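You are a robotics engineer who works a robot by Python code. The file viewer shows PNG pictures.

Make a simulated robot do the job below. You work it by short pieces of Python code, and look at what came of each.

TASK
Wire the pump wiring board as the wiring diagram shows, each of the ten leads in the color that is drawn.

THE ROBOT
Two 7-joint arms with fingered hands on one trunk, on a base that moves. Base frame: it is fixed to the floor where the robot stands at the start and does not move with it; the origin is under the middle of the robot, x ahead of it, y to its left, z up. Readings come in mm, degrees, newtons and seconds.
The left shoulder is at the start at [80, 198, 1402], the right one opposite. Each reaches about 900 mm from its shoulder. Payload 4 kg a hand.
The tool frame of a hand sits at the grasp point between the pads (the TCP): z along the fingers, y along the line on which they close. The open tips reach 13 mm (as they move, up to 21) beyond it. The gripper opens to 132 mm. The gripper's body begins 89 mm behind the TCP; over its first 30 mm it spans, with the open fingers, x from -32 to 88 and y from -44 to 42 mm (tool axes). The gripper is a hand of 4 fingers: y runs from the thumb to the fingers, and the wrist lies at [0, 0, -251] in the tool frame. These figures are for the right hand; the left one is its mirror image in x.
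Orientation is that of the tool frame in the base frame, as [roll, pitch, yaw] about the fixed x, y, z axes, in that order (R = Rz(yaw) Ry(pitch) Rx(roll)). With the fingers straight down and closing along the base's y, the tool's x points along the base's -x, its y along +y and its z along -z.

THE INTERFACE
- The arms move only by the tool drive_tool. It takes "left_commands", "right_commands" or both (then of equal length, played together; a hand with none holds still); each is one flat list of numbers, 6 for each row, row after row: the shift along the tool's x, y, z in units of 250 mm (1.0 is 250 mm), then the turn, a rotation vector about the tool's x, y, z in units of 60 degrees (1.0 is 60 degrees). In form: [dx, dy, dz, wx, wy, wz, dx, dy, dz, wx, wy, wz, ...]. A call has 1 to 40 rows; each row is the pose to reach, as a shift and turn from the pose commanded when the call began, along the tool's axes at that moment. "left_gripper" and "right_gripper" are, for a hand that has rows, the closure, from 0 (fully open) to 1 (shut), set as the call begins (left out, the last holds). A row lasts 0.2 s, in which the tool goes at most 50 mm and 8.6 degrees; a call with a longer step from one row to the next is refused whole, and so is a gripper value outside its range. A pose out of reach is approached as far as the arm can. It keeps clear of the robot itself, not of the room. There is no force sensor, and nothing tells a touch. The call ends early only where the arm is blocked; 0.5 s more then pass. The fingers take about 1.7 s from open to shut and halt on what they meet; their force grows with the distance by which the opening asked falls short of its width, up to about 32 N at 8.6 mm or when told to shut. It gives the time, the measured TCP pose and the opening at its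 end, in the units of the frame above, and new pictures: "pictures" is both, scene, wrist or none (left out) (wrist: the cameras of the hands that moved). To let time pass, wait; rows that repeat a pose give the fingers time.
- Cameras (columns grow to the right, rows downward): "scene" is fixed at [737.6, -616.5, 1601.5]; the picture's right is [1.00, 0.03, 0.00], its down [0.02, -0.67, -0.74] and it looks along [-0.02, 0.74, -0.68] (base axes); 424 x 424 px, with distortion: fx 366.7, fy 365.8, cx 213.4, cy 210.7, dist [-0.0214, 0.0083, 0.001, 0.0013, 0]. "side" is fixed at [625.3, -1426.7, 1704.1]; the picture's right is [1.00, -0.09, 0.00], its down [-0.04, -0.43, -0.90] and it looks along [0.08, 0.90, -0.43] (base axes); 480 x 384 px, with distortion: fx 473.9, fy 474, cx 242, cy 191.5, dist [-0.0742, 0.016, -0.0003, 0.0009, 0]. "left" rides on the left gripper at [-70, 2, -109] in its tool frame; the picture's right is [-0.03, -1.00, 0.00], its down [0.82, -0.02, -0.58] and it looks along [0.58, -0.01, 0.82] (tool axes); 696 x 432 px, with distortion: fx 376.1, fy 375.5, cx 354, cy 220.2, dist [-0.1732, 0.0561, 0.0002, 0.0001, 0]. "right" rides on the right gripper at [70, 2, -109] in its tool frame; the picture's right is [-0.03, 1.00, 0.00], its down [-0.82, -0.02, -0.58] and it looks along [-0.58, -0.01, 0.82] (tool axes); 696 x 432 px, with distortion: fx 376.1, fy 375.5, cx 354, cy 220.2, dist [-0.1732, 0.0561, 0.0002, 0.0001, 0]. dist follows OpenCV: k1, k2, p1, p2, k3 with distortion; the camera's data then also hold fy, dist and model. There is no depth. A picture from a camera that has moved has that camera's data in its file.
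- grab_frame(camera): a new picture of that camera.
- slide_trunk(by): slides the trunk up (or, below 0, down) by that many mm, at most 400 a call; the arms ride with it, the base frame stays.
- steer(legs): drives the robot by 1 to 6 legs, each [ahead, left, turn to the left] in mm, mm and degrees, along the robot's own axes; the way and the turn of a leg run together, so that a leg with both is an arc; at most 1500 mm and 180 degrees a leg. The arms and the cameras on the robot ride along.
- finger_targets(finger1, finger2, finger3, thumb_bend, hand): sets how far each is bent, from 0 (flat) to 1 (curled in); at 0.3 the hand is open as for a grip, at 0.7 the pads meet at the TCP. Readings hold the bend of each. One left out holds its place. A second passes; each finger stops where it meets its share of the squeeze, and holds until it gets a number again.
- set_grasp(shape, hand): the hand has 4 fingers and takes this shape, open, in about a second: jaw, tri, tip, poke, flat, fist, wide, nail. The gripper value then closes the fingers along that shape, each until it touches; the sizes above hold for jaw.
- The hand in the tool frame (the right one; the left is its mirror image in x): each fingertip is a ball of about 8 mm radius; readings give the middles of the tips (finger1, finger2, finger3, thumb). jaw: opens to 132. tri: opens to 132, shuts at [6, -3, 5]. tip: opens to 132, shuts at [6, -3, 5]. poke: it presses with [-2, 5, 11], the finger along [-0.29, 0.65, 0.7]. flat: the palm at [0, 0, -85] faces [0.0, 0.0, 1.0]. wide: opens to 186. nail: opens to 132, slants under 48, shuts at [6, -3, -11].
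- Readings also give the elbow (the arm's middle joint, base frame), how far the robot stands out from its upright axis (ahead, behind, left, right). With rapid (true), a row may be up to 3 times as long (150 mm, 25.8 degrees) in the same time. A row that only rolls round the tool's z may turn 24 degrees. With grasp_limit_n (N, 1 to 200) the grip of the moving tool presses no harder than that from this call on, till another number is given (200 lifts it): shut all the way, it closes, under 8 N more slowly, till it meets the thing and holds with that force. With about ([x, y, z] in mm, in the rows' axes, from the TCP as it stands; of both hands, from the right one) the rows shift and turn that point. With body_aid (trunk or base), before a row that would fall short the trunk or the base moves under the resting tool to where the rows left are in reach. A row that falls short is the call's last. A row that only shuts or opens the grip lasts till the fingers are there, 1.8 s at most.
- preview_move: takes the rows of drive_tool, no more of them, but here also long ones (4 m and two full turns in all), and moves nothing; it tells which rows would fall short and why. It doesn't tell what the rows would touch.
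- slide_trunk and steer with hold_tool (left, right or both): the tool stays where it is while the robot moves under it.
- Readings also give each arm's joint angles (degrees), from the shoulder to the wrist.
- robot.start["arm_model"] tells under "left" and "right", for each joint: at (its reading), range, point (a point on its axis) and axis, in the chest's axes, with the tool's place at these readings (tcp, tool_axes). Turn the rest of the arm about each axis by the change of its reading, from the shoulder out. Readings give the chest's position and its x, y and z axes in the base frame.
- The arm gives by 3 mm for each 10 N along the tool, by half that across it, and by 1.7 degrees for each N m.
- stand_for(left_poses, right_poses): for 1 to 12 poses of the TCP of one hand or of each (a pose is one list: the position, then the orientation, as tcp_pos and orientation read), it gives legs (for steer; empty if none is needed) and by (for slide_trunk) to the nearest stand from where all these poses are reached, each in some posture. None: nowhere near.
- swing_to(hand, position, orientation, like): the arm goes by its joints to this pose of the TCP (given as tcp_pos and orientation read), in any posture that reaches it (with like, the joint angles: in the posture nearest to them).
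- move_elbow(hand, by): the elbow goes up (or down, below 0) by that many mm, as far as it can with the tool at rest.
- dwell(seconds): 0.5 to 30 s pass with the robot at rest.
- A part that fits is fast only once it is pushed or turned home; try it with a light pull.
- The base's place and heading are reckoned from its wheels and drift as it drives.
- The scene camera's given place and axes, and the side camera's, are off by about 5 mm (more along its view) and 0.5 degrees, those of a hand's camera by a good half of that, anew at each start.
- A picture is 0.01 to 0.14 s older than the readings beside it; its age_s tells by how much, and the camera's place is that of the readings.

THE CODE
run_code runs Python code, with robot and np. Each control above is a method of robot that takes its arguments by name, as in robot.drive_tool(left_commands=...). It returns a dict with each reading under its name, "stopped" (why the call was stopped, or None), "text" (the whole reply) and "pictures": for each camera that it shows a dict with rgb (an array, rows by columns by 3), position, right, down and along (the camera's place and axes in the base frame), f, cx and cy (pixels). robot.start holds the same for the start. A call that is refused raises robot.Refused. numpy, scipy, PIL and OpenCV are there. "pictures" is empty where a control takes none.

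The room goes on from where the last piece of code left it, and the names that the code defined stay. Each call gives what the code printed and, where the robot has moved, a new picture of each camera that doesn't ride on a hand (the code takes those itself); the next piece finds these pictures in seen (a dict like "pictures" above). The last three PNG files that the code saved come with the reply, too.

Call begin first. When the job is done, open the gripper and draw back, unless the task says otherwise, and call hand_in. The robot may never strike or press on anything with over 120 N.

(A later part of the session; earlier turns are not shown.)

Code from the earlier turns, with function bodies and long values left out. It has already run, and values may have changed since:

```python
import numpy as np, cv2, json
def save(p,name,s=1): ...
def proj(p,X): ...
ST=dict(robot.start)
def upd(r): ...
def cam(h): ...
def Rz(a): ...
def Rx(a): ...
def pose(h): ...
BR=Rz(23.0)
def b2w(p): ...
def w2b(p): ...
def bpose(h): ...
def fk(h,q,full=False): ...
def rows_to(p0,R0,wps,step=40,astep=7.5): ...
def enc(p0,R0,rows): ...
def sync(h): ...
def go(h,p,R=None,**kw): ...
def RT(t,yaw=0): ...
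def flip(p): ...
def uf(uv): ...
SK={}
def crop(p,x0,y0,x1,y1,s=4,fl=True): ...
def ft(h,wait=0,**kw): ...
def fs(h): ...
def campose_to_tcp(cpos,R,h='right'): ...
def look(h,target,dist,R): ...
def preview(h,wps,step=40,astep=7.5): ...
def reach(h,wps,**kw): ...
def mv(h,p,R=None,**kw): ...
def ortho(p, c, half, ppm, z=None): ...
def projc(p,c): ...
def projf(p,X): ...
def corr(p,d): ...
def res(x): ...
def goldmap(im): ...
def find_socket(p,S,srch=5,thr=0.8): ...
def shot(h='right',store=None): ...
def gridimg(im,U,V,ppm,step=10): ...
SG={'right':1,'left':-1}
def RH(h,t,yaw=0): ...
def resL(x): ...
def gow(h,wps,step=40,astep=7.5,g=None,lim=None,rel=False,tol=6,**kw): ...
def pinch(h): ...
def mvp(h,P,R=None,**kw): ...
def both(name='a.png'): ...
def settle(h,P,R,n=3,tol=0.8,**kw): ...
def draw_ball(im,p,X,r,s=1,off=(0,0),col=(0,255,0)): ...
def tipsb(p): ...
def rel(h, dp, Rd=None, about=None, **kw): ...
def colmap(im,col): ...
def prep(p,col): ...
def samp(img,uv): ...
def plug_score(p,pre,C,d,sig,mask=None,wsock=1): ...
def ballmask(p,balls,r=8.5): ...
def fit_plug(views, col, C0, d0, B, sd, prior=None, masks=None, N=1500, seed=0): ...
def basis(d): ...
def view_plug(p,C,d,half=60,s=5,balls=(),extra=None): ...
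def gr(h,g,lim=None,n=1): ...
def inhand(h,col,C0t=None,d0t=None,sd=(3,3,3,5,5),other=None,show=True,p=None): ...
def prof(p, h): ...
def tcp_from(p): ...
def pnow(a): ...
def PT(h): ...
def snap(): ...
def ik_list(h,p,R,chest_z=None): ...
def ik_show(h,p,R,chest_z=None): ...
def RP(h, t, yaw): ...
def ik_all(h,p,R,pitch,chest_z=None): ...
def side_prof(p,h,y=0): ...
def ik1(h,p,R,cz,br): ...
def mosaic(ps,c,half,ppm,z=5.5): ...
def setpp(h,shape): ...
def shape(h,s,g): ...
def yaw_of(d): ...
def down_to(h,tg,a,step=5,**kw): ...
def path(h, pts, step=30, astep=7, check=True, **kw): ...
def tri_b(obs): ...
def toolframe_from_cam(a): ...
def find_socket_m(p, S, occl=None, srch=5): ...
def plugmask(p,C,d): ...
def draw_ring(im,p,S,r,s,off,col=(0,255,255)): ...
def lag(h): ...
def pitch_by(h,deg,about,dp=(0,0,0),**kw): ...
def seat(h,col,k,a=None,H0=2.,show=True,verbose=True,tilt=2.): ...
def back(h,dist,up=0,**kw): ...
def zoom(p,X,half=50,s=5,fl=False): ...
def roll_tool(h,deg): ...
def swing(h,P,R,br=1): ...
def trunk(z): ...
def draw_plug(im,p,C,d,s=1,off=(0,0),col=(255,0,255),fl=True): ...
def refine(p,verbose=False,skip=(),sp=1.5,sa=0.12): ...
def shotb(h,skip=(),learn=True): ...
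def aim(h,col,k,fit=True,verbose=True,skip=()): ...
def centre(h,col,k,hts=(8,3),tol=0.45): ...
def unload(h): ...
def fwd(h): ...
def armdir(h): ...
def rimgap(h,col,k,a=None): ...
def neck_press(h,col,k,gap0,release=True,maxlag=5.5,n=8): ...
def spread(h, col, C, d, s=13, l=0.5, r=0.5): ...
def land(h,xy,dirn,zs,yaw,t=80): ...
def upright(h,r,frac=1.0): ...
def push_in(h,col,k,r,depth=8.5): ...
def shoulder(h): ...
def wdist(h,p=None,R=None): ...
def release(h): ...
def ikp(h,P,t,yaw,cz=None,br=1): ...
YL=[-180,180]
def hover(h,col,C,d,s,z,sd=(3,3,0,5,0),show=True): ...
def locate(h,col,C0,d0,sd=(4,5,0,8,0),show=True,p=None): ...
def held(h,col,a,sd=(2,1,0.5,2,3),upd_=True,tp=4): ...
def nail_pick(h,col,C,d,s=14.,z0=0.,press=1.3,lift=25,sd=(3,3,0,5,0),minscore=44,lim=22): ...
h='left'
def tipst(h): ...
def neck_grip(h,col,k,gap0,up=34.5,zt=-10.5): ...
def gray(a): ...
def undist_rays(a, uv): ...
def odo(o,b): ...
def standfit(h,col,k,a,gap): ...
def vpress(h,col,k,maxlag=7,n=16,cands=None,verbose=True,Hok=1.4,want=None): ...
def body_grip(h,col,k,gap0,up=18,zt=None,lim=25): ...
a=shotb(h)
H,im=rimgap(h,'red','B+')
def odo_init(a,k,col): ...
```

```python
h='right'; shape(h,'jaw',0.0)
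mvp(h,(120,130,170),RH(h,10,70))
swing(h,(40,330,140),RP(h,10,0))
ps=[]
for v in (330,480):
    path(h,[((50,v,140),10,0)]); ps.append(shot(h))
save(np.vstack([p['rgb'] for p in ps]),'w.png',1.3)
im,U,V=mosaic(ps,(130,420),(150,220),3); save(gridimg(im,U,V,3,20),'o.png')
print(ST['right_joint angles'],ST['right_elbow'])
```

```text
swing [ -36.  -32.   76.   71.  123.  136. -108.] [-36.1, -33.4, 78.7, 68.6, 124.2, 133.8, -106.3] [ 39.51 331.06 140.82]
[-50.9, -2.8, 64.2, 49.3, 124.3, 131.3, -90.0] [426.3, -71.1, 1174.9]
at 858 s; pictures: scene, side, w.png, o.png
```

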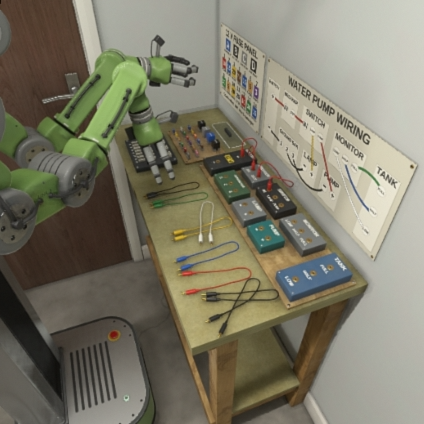

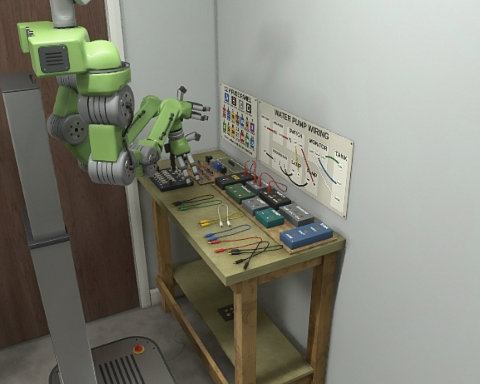

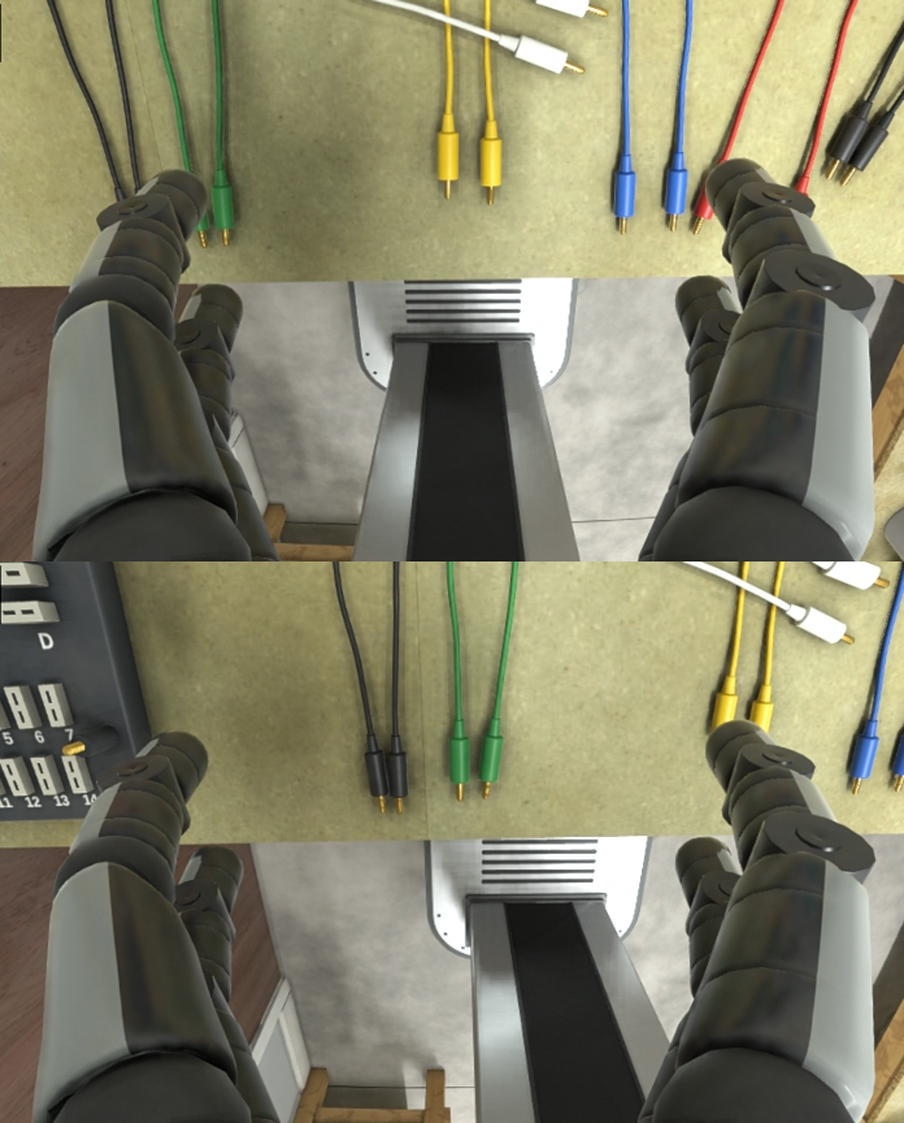

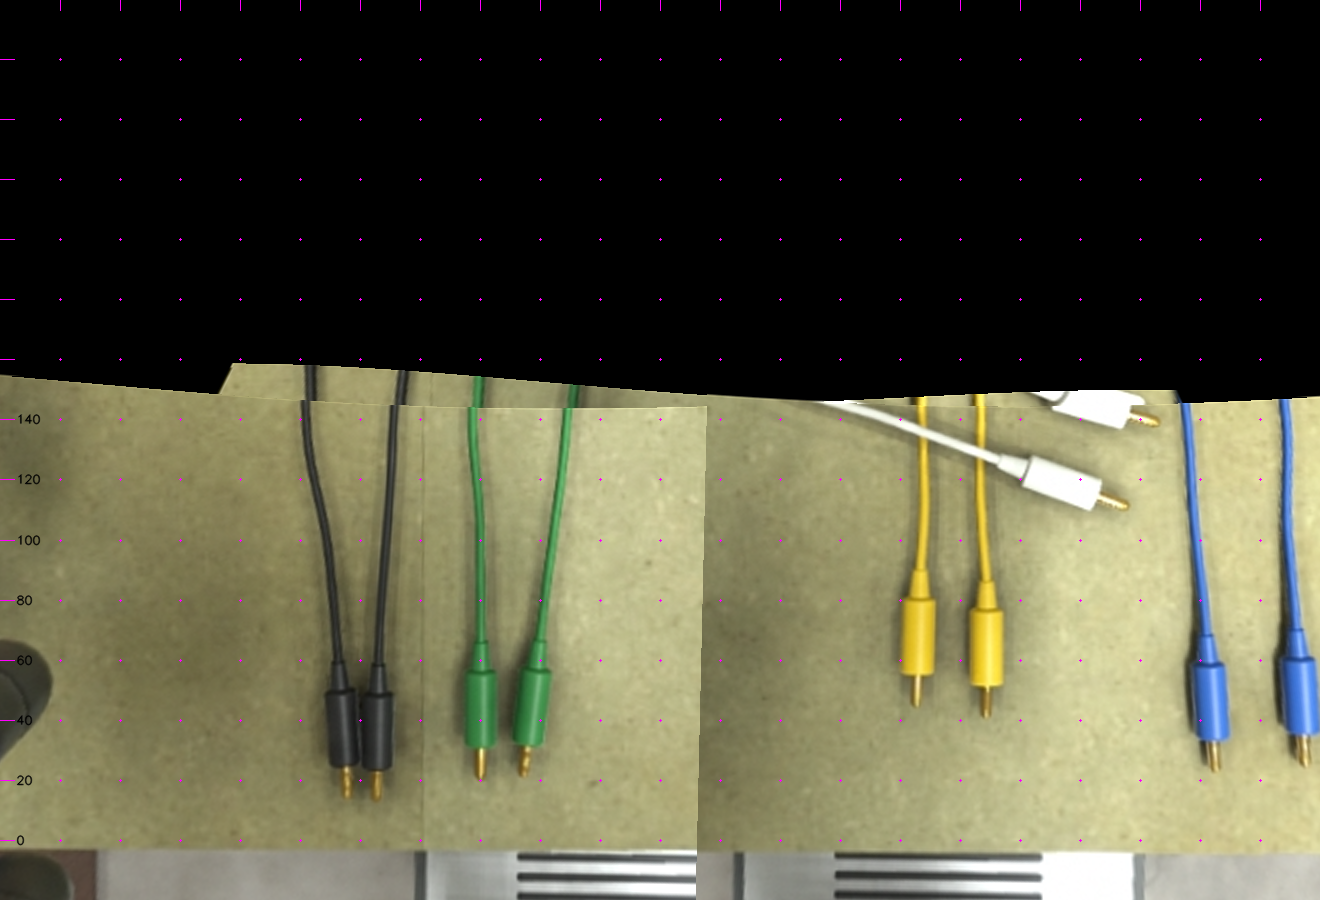

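```python
def shove(h,P,offs,side,yaw=0,g=0.62,t=14,z0=0,look_=True):
    # one fingertip of the far pair ('L' = the one on the left) goes down at P and slides by the offsets
    shape(h,'jaw',g); upd(robot.dwell(seconds=0.5)); R=RP(h,t,yaw); T=np.array(ST[h+'_fingertips']); far=T[T[:,0]*SG[h]<0]
    lv=(far@R.T)@Rz(yaw)[:,1]; tip=far[np.argmax(lv) if side=='L' else np.argmin(lv)]
    P=np.array([P[0],P[1],z0+9.8]); 
    if not mv(h,P+[0,0,35]-R@tip,R): return
    a=shot(h); pp,RR=toolframe_from_cam(a); rel(h,P-(pp+RR@tip),step=7)
    b=shot(h); prev=np.zeros(2)
    for o in offs: rel(h,np.r_[np.array(o)-prev,0],step=7); prev=np.array(o)
    c=shot(h); rel(h,[0,0,50],step=15); d=shot(h)
    save(np.vstack([np.hstack([b['rgb'],c['rgb']]),np.hstack([a['rgb'],d['rgb']])]),'shove.png'); return d
def top(h,c,half=(70,110),ppm=4,z=5.5,a=None):
    a=a or shot(h); im,U,V=ortho(a,[c[0],c[1],z],half,ppm); save(gridimg(im,U,V,ppm,10 if ppm>=4 else 20),'top.png'); return a
a=shove(h,(62,470.5),[(-4,-8),(-10,-20),(-10,-50)],'L')
top(h,(60,440),a=a);
```

```text
at 868 s; pictures: scene, side, shove.png, top.png
```

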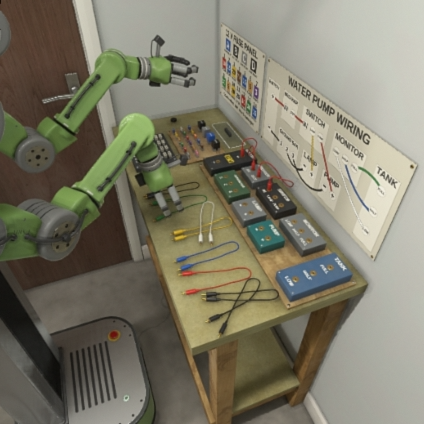

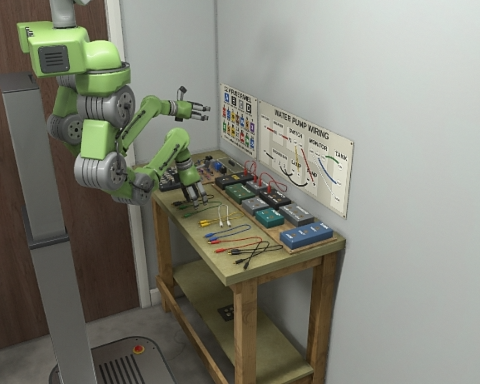

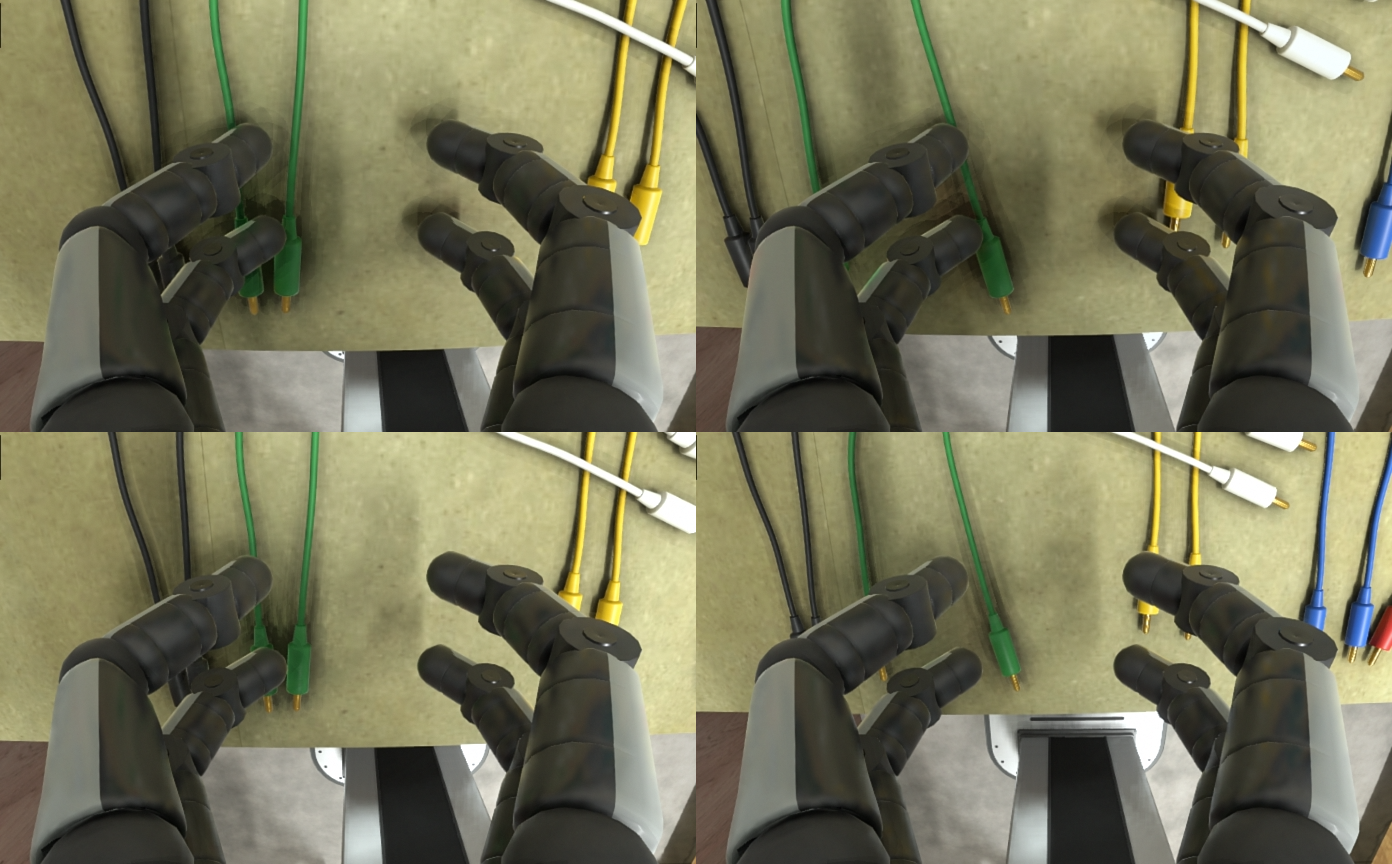

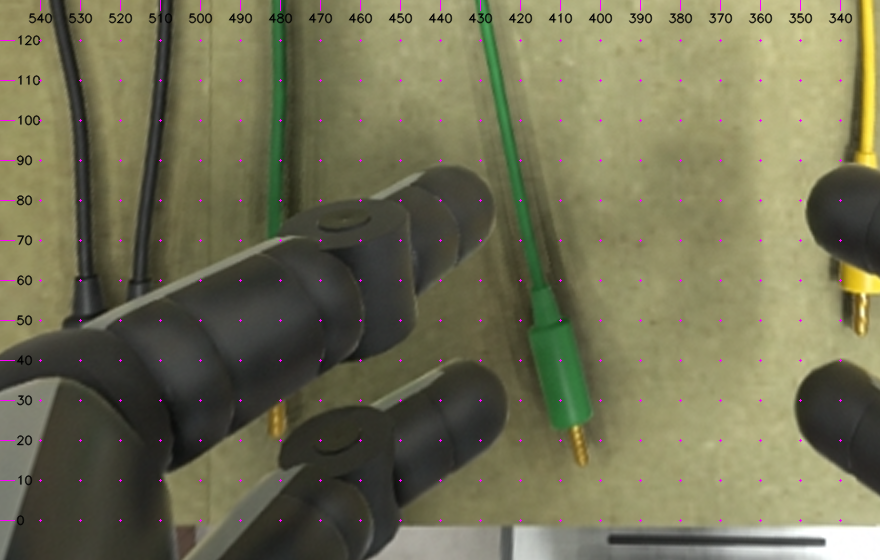

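```python
print(YL)
shape(h,'nail',0.85); upd(robot.dwell(seconds=0.5))
nail_pick(h,'green',(25,406.5,5.5),(-0.98,-0.19,0),s=17)
a=shot(h); save(a['rgb'],'w.png',1.3); print(a['tips'])
```

```text
[-180, 180]
plug [ 25.61 406.36   5.5 ] yaw 14 score 44.5
plug [ 24.54 406.3    5.5 ] yaw 14 score 45.8
down [ 41.69 412.84   8.77] target [ 41.05 410.39   8.5 ]
[0.76, 0.74, 0.74, 0.84] [[18.0, 4.7, -10.3], [-17.8, 9.9, -12.2], [-17.4, -10.6, -11.0], [18.8, -6.5, -9.8]] 0.3
held [-37.4    0.77  -7.24] [ 0.73 -6.76] score 48
[[ 18.    4.7 -10.3]
 [-17.8   9.9 -12.2]
 [-17.4 -10.6 -11. ]
 [ 18.8  -6.5  -9.8]]
at 880 s; pictures: scene, side, loc.png, w.png
```

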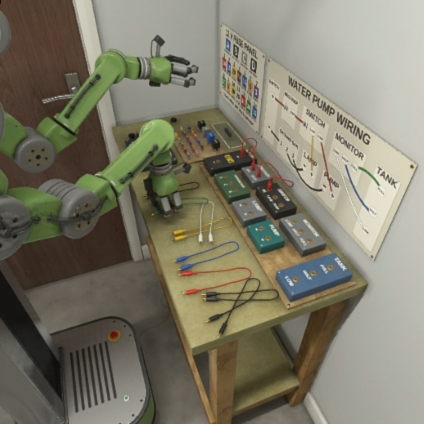

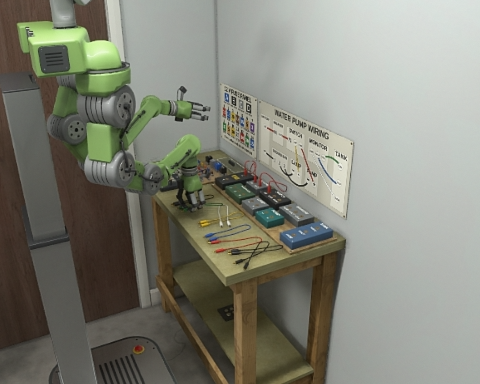

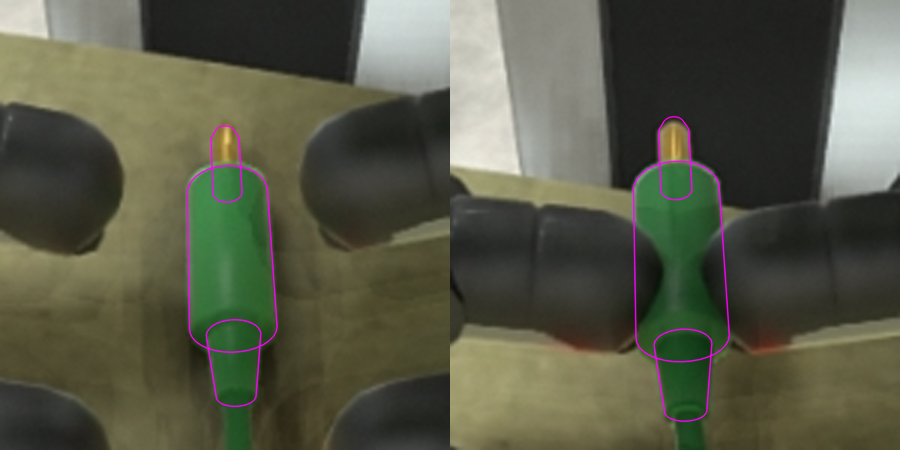

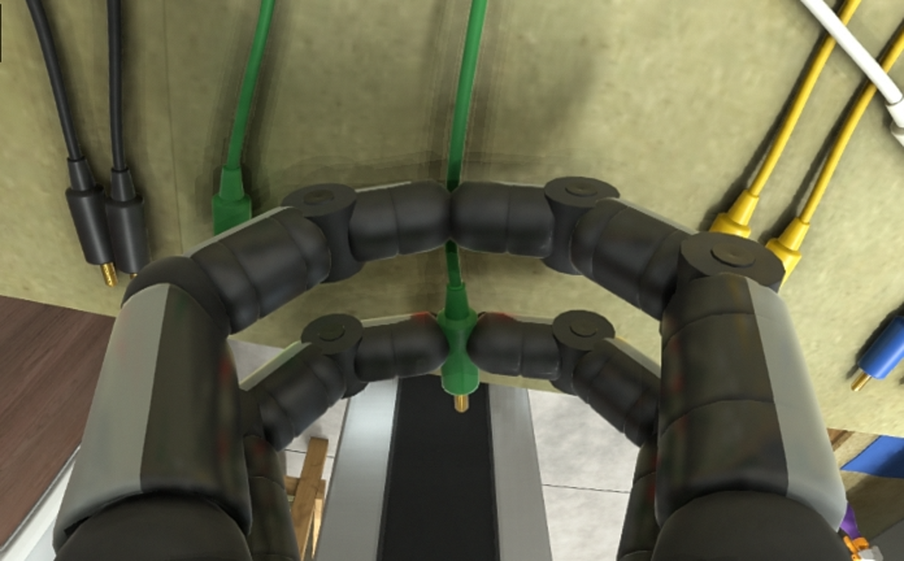

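```python
ok=path(h,[((70,425,110),8,10),((120,440,230),35,3),((140,440,330),65,-8),((150,420,350),80,-15)],step=22)
upd(robot.dwell(seconds=1)); a=shot(h); C,d,s,Ct,dt=held(h,'green',a); print(ok,Ct,np.degrees(dt[1:]),s,ST['right_joint angles'])
save(a['rgb'],'w.png',1.3)
```

```text
True [-36.39   0.69  -6.73] [ 0.16 -5.62] 45.938543765287875 [-61.6, -11.7, 59.9, 71.7, 75.3, 99.6, -62.8]
at 885 s; pictures: scene, side, w.png
```

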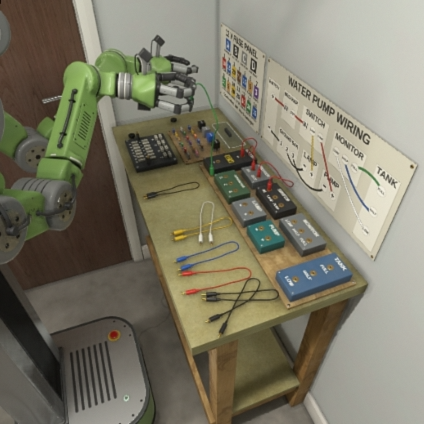

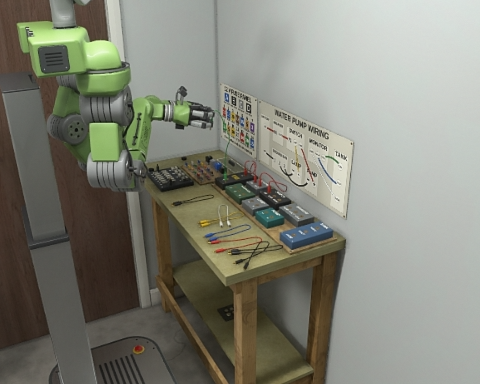

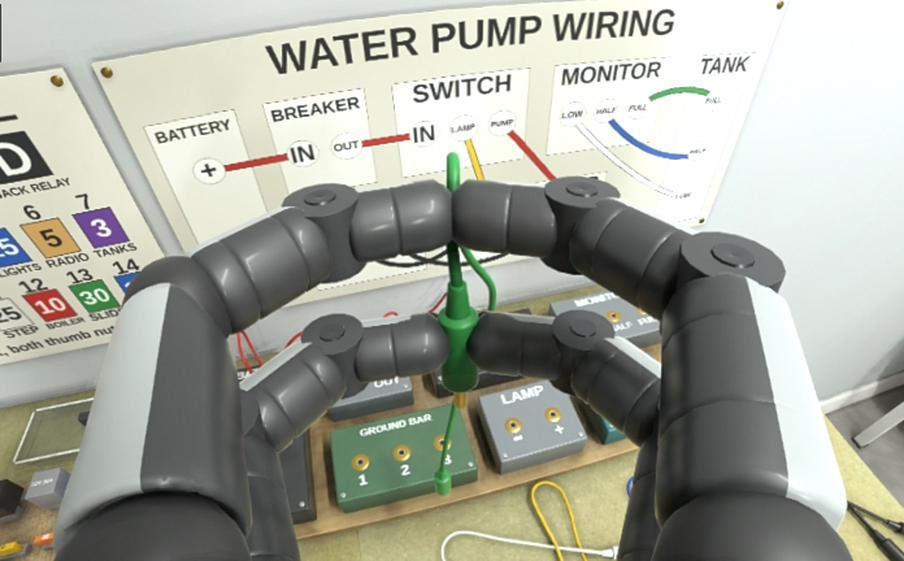

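```python
sc=seen['scene']; sdv=seen['side']
def cz(p,c,r=20,s=8):
    x,y=int(c[0]),int(c[1]); im=cv2.resize(p['rgb'][y-r:y+r,x-r:x+r],None,fx=s,fy=s,interpolation=cv2.INTER_CUBIC); return im
save(np.hstack([cz(a,(341,375)),cz(sc,(212,168)),cz(sdv,(224,172))]),'z.png')
```

```text
at 885 s; pictures: z.png
```

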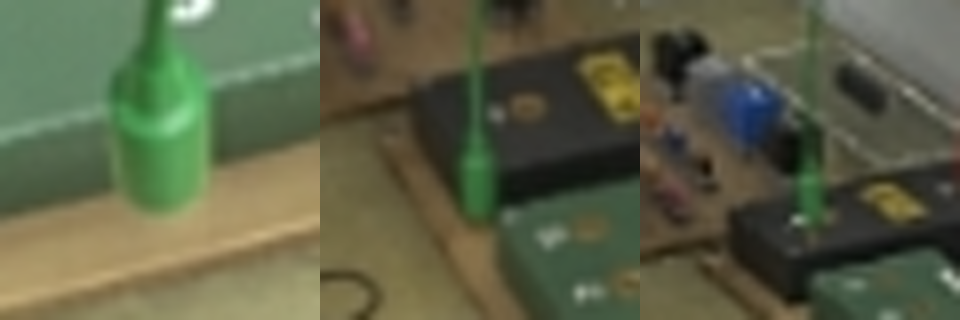

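```python
X,e=tri_b([(a,(321+160/8,355+150/8)),(sc,(192+158/8,148+185/8)),(sdv,(204+172/8,152+198/8))]); print(X,e,pinch(h))
off=Rz(15)@(X-[0,0,23.5]-pinch(h)); print('tip offset (fwd,left,up)',off)
print(ikp(h,(235,50,330),80,-25), ikp(h,(300,100,200),85,-20,cz=1330), ikp(h,(373,147,60),90,-10,cz=1330))
ok=path(h,[((170,250,365),80,-20),((230,60,365),80,-25)],step=25); upd(robot.dwell(seconds=1.5))
a=shotb(h); save(a['rgb'],'w.png',1.5); print(ST['right_joint angles'],a['nsock'],a['sh'])
```

```text
[205.52 420.59 124.9 ] [2.52 3.4  1.03] [150.68 419.58 350.21]
tip offset (fwd,left,up) [  52.71   15.17 -248.8 ]
pit 20..40 j5 122..127 j6 47..66 j7 -59..-82 pit 0..20 j5 91..117 j6 33..43 j7 -17..-54 pit -25..-10 j5 28..55 j6 35..23 j7 47..23
[-6.2, -34.2, 64.1, 96.4, 124.6, 64.1, -77.0] 1 [0. 0. 1.]
at 892 s; pictures: scene, side, w.png
```

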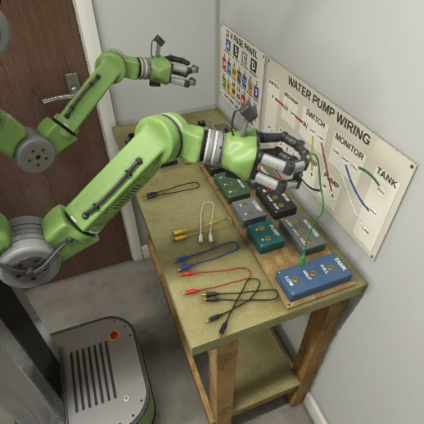

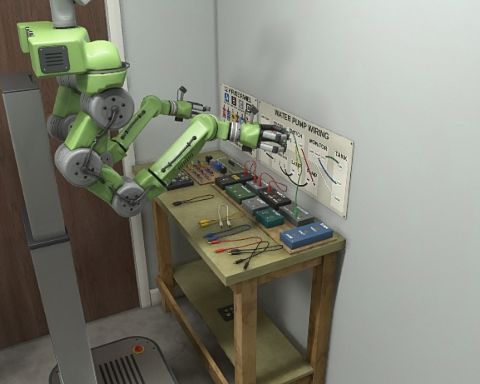

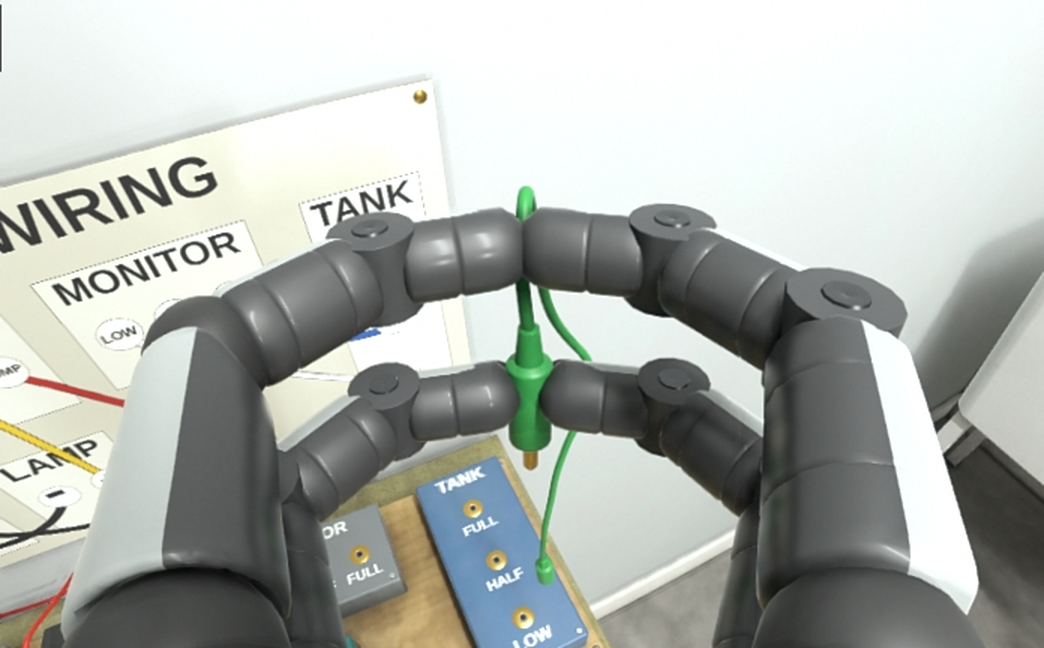

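```python
sc=seen['scene']; sdv=seen['side']
def dangle(h,col,a,guess,extra=None,show=True):
    # fit of the hanging plug in the wrist picture and the two fixed cameras (body centre by colour centroid)
    obs=[]; ims=[]
    for p,r in [(a,12),(cam('scene'),8),(cam('side'),8)]:
        uv=np.array(proj(p,b2w(guess))) if p is not a else projf(a,b2w(guess)); uv=np.ravel(uv); ims.append(cz(p,uv,25,6)); print(np.round(uv,1))
    save(np.hstack(ims),'z.png')
g=pinch(h)+Rz(-25)@[52.7,15,-225.3]; print(g); dangle(h,'green',a,g)
im,U,V=ortho(a,[330,90,39.8],(100,110),4); save(gridimg(im,U,V,4,10),'top.png')
```

```text
[283.32  50.19 139.03]
[340.9 370.2]
[304.2 252.5]
[297.  208.5]
at 893 s; pictures: z.png, top.png
```

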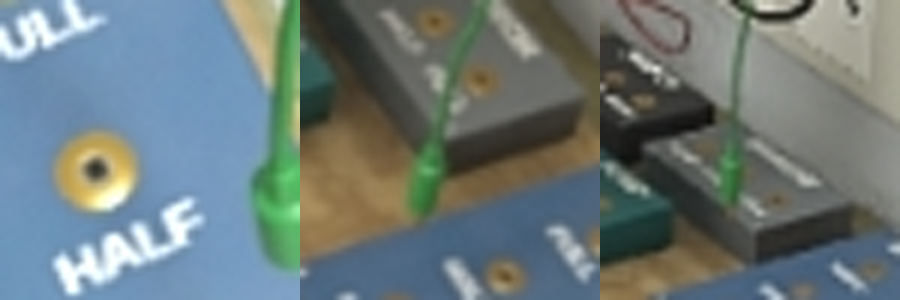

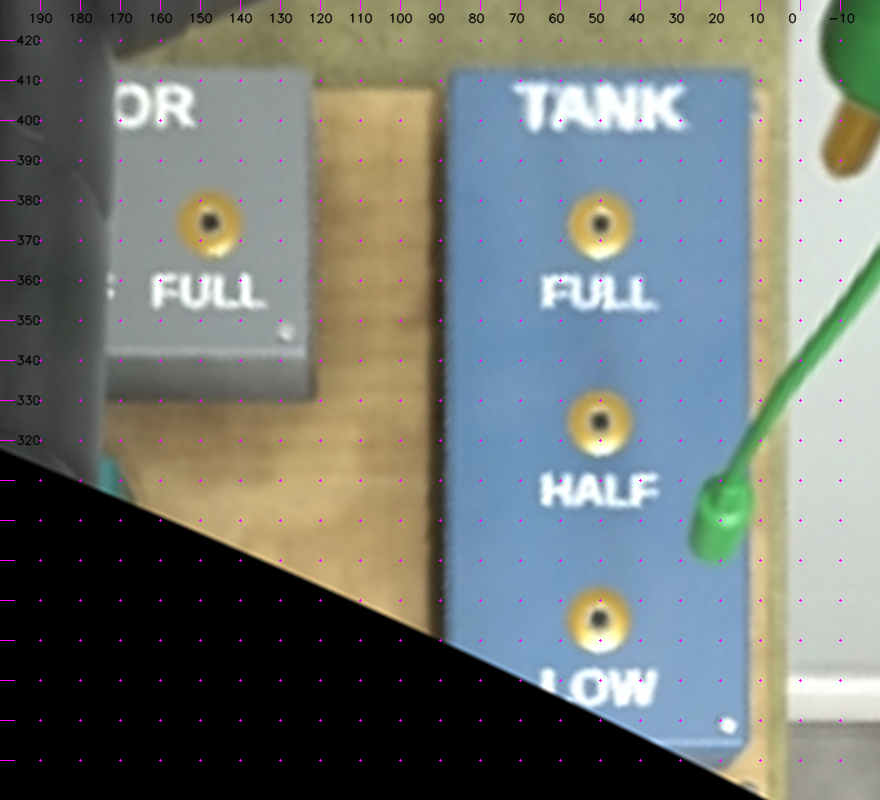

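```python
X,e=tri_b([(a,(361.7,380.8)),(sc,(299.8,257.8)),(sdv,(293.7,213))]); print(X,e,pinch(h))
trunk(1345); upd(robot.dwell(seconds=3))
def hang(h,col,guess):
    a=shot(h); views=[a,cam('scene'),cam('side')]; obs=[]; ims=[]
    for i,p in enumerate(views):
        uv=np.ravel(projf(a,b2w(guess)) if i==0 else proj(p,b2w(guess))); r=[34,14,12][i]; x,y=int(uv[0]),int(np.clip(uv[1],r,p['rgb'].shape[0]-r-1))
        sub=p['rgb'][y-r:y+r,x-r:x+r]; m=cv2.GaussianBlur(colmap(sub,col),(0,0),[4,1.8,1.4][i]); _,mx,_,(xx,yy)=cv2.minMaxLoc(m); w=np.clip(m-0.75*mx,0,1); yy_,xx_=np.mgrid[:2*r,:2*r]
        q=((w*xx_).sum()/w.sum(),(w*yy_).sum()/w.sum()); obs.append((p,(x-r+q[0],y-r+q[1])))
        im=cv2.resize(sub,(300,300),interpolation=cv2.INTER_CUBIC); cv2.circle(im,(int((q[0]+.5)*150/r),int((q[1]+.5)*150/r)),4,(255,0,255),-1); ims.append(im)
    X,e=tri_b(obs); save(np.hstack(ims),'z.png'); print('hang',X,e); return X
X=hang(h,'green',X-[0,0,44]); print(pinch(h))
```

```text
[265.96  39.32 135.41] [2.5  3.35 3.93] [229.22  58.87 364.33]
chest 1345.7
hang [264.    48.5   94.08] [1.63 2.01 0.57]
[228.23  59.09 319.53]
at 898 s; pictures: scene, side, z.png
```

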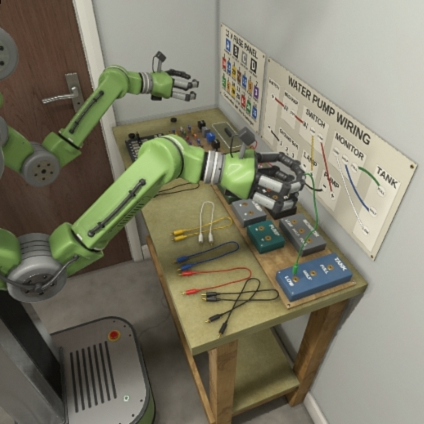

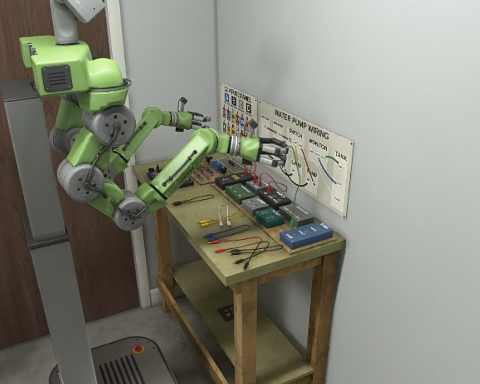

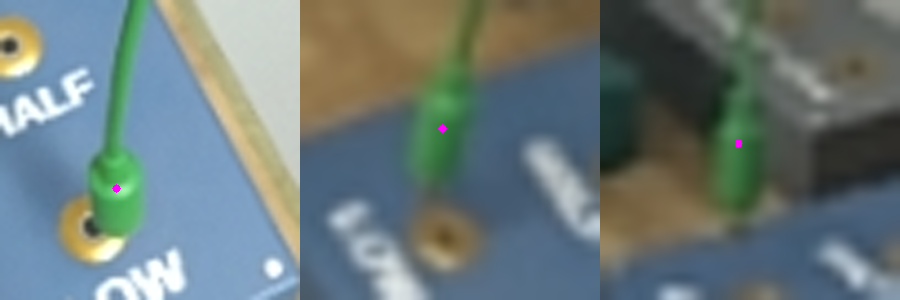

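```python
def lay(h,tip,xy,dirn,zs,t,yaw,far=55):
    P=pinch(h); P0=P+np.r_[np.array(xy)-tip[:2],zs-tip[2]]; dirn=np.r_[dirn,0]/np.linalg.norm(dirn)
    if not path(h,[(P0+[0,0,14],t,yaw)],step=6): return False
    upd(robot.dwell(seconds=2.5)); a=shot(h)
    ok=path(h,[(P0-[0,0,2],t,yaw),(P0+18*dirn+[0,0,-16],t,yaw),(P0+far*dirn+[0,0,-62],t,yaw)],step=7)
    b=shot(h); save(np.hstack([a['rgb'],b['rgb']]),'land.png'); return ok
lay(h,np.array([260,49,68.]),(284,35),(0.87,0.5),39.8,80,-25); print(pinch(h))
```

```text
[301.48  74.26 229.83]
at 905 s; pictures: scene, side, land.png
```

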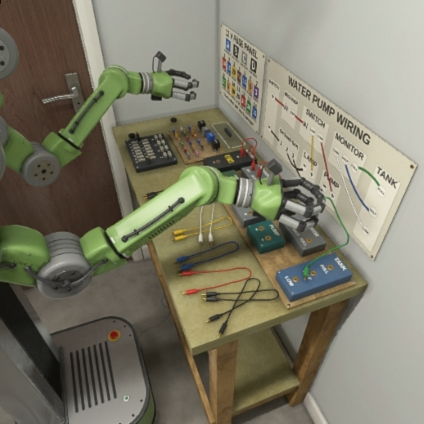

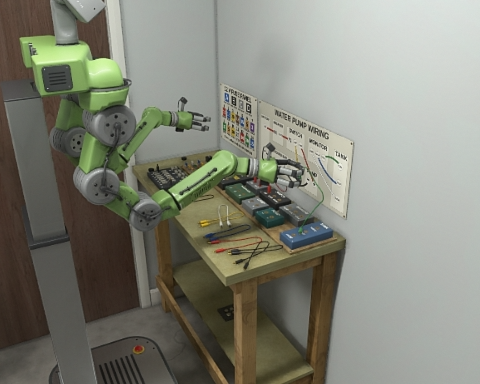

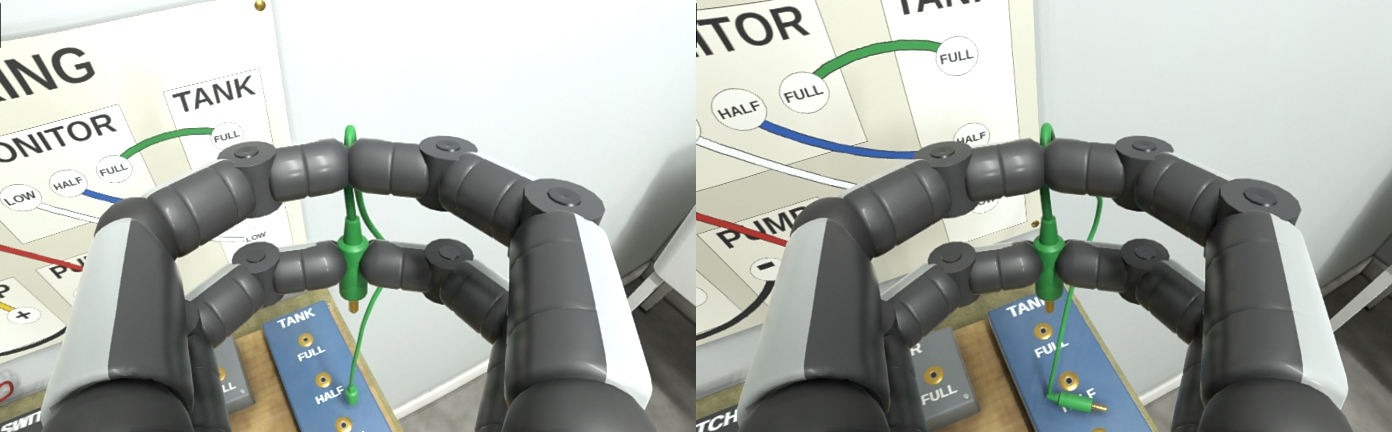

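```python
ok=path(h,[((335,110,165),86,-20),((365,146,105),90,-12)],step=10); upd(robot.dwell(seconds=0.5))
r=aim(h,'green','MF'); print(ok,ST['right_joint angles'],wdist(h))
save(r['a']['rgb'],'w.png',1.5); save(np.hstack([r['im'],r['raw']]),'aim.png')
```

```text
Ct [-36.22   0.47  -6.24] tilt [-4.23  1.15] sc 46 | n 3 [-0.02 -0.66  0.21] off [-0.02 -0.1 ] err 0.005 | tip-sock [-6.5  -3.36 34.71]
True [-9.8, 5.0, 12.4, 69.4, 75.3, 24.7, 2.7] 546.791390821207
at 910 s; pictures: scene, side, w.png, aim.png
```

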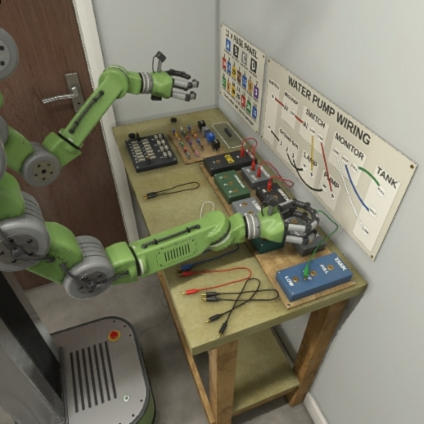

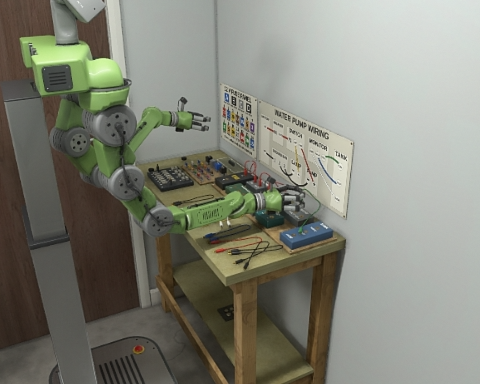

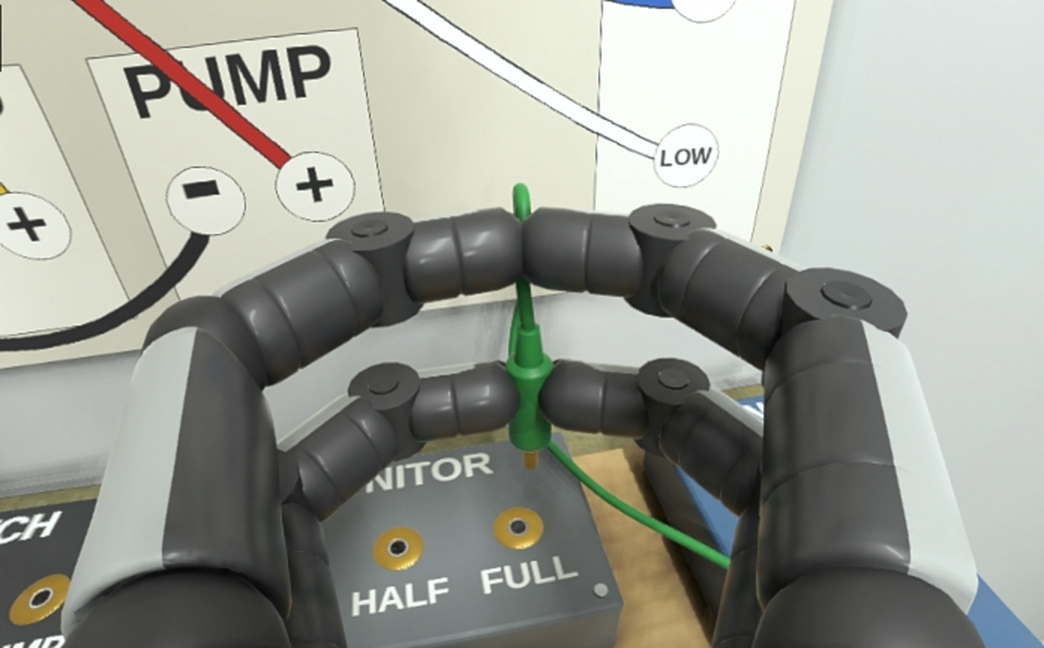

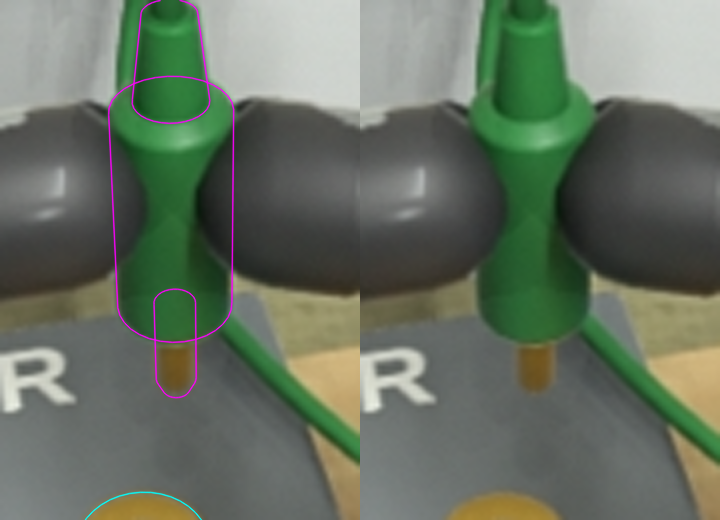

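```python
def elb(h): return w2b(np.array(ST[h+'_elbow']))
print(elb(h)); upd(robot.move_elbow(hand=h,by=40.)); sync(h); print(elb(h),ST['right_joint angles'])
def approach(h,col,k,frac=0.3):
    r=aim(h,col,k); upright(h,r,frac); r=aim(h,col,k,verbose=False)
    rel(h,[*(r['S']-r['tip'])[:2],min(0,18-(r['tip']-r['S'])[2])],step=8); r=aim(h,col,k,verbose=False)
    rel(h,r['S']+[0,0,7]-r['tip'],step=8); r=aim(h,col,k)
    save(r['a']['rgb'],'w.png',1.3); save(np.hstack([r['im'],r['raw']]),'aim.png'); print('elbow',elb(h),'wd %.0f'%wdist(h),'pitch %.1f'%np.degrees(np.arccos(-bpose(h)[1][2,2]))); return r
r=approach(h,'green','MF')
```

```text
[-171.98  146.11  178.7 ]
[-164.45  151.06  217.9 ] [-9.8, 1.0, 24.9, 53.4, 57.3, 27.2, 20.8]
Ct [-36.29   0.47  -6.13] tilt [-3.87  1.08] sc 46 | n 3 [-0.09 -0.61  0.23] off [-0.02 -0.13] err 0.005 | tip-sock [-6.22 -3.3  34.48]
Ct [-36.15   0.45  -6.36] tilt [-3.5  1.4] sc 47 | n 2 [ 0.39  0.16 -0.47] off [ 0.01 -0.01] err 0.006 | tip-sock [-1.18  0.29  7.31]
elbow [-146.08  151.85  212.9 ] wd 590 pitch 91.0
at 914 s; pictures: scene, side, w.png, aim.png
```

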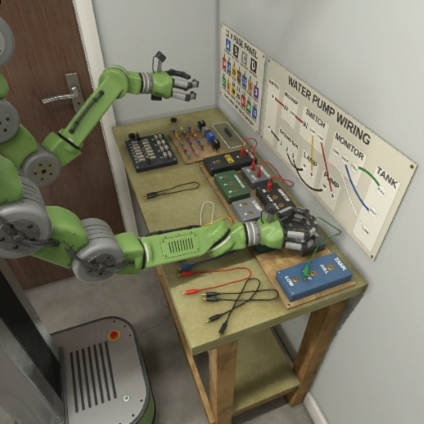

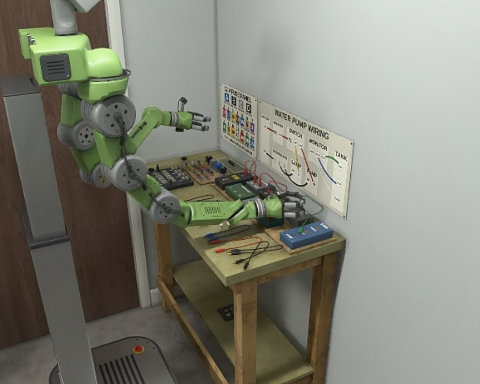

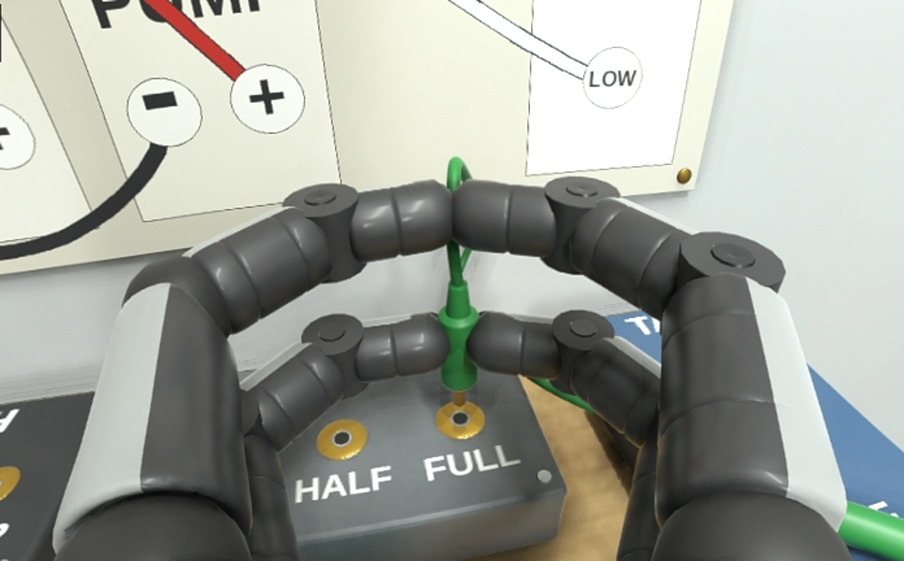

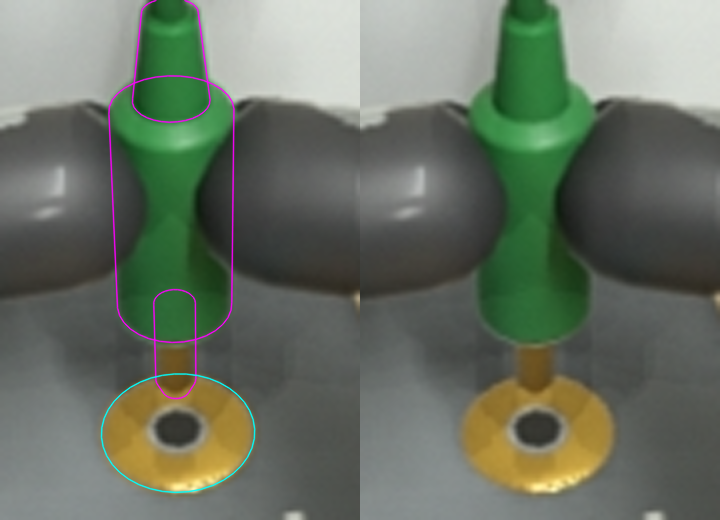

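```python
def vpress(h,col,k,maxlag=11,n=16,cands=None,verbose=True,Hok=0.7,want=None,step=2.5):
    a0=shotb(h,skip=(k,),learn=False); o=odo_init(a0,k,col); e=armdir(h); sd_=np.cross([0,0,1],e); B_=np.array([e,sd_,[0,0,1]])
    H0,im=rimgap(h,col,k,a0); C,d,s,S=standfit(h,col,k,a0,np.clip(H0,1,9)); lean=B_[:2]@(-d*(o['P'][2]-37)); print('stand gap %.1f lean'%(C[2]-40),lean,'sc %.0f H0 %.1f'%(s,H0))
    c0=np.clip(-lean*0.5,-1.2,1.2)*(s>38)
    cands=cands or [c0+np.array(q) for q in [(0,0),(0.8,0),(-0.8,0),(0,0.8),(0,-0.8),(1.6,0),(-1.6,0),(1,1),(1,-1),(2.4,0),(-2.4,0)]]
    cmd=np.zeros(3); x=np.zeros(3); zs=[0]; ims=[im]; good=0; j=0; log=[]
    for i in range(n):
        load=x[2]-cmd[2]; tg=np.array(cands[j%len(cands)],float); dz=-np.clip((maxlag if not good else min(maxlag,8))-load,-1,step)
        d=np.r_[(tg-x[:2])*0.8+[0.15*dz,0],dz]; cmd=cmd+d; ex=cmd[:2]-x[:2]; 
        if np.linalg.norm(ex)>4: d[:2]-=ex*(1-4/np.linalg.norm(ex)); cmd[:2]-=ex*(1-4/np.linalg.norm(ex))
        rel(h,B_.T@d,step=1,tol=18)
        b=shotb(h,skip=(k,),learn=False); X=odo(o,b); x=B_@X[:3]; H,im=rimgap(h,col,k,b); ims.append(im); zs.append(x[2]); load=x[2]-cmd[2]
        log.append('%.1f/%.1f(%.1f,%.1f)H%.1f'%(-x[2],load,x[0],x[1],H))
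        if sum(o['q'])<8: print('tracker lost'); break
        if want is not None and -x[2]>=want: break
        if -x[2]>max(H0,C[2]-40)+5: print('slipped far'); break
        good=good+1 if H<Hok else 0; stuck=zs[-2]-zs[-1]<0.4
        if good>=2 and load>5 and stuck: break
        if stuck and load>maxlag-1.5 and good==0: j+=1
    print('down/load:',' '.join(log),o['q'])
    save(np.vstack([a0['rgb'][100:],b['rgb'][100:]]),'w.png',1.2); save(np.hstack(ims[:1]+ims[1:][-4:]),'press.png',0.8)
    rel(h,B_.T@(x-cmd),step=2,tol=18); return H
rel(h,r['S']+[0,0,3]-r['tip'],step=4); r=aim(h,'green','MF')
H=push_in(h,'green','MF',r,depth=6.5)
```

```text
Ct [-36.22   0.37  -6.42] tilt [-3.64  1.54] sc 48 | n 2 [-0.52 -0.37 -0.29] off [0.04 0.01] err 0.007 | tip-sock [-0.18  0.35  1.75]
lag [0.94 1.41 0.9 ] tip-sock [ 0.35 -0.71 -1.12] [ 0.05 -0.27 -3.81] H 8.9
at 917 s; pictures: scene, side, push.png
```

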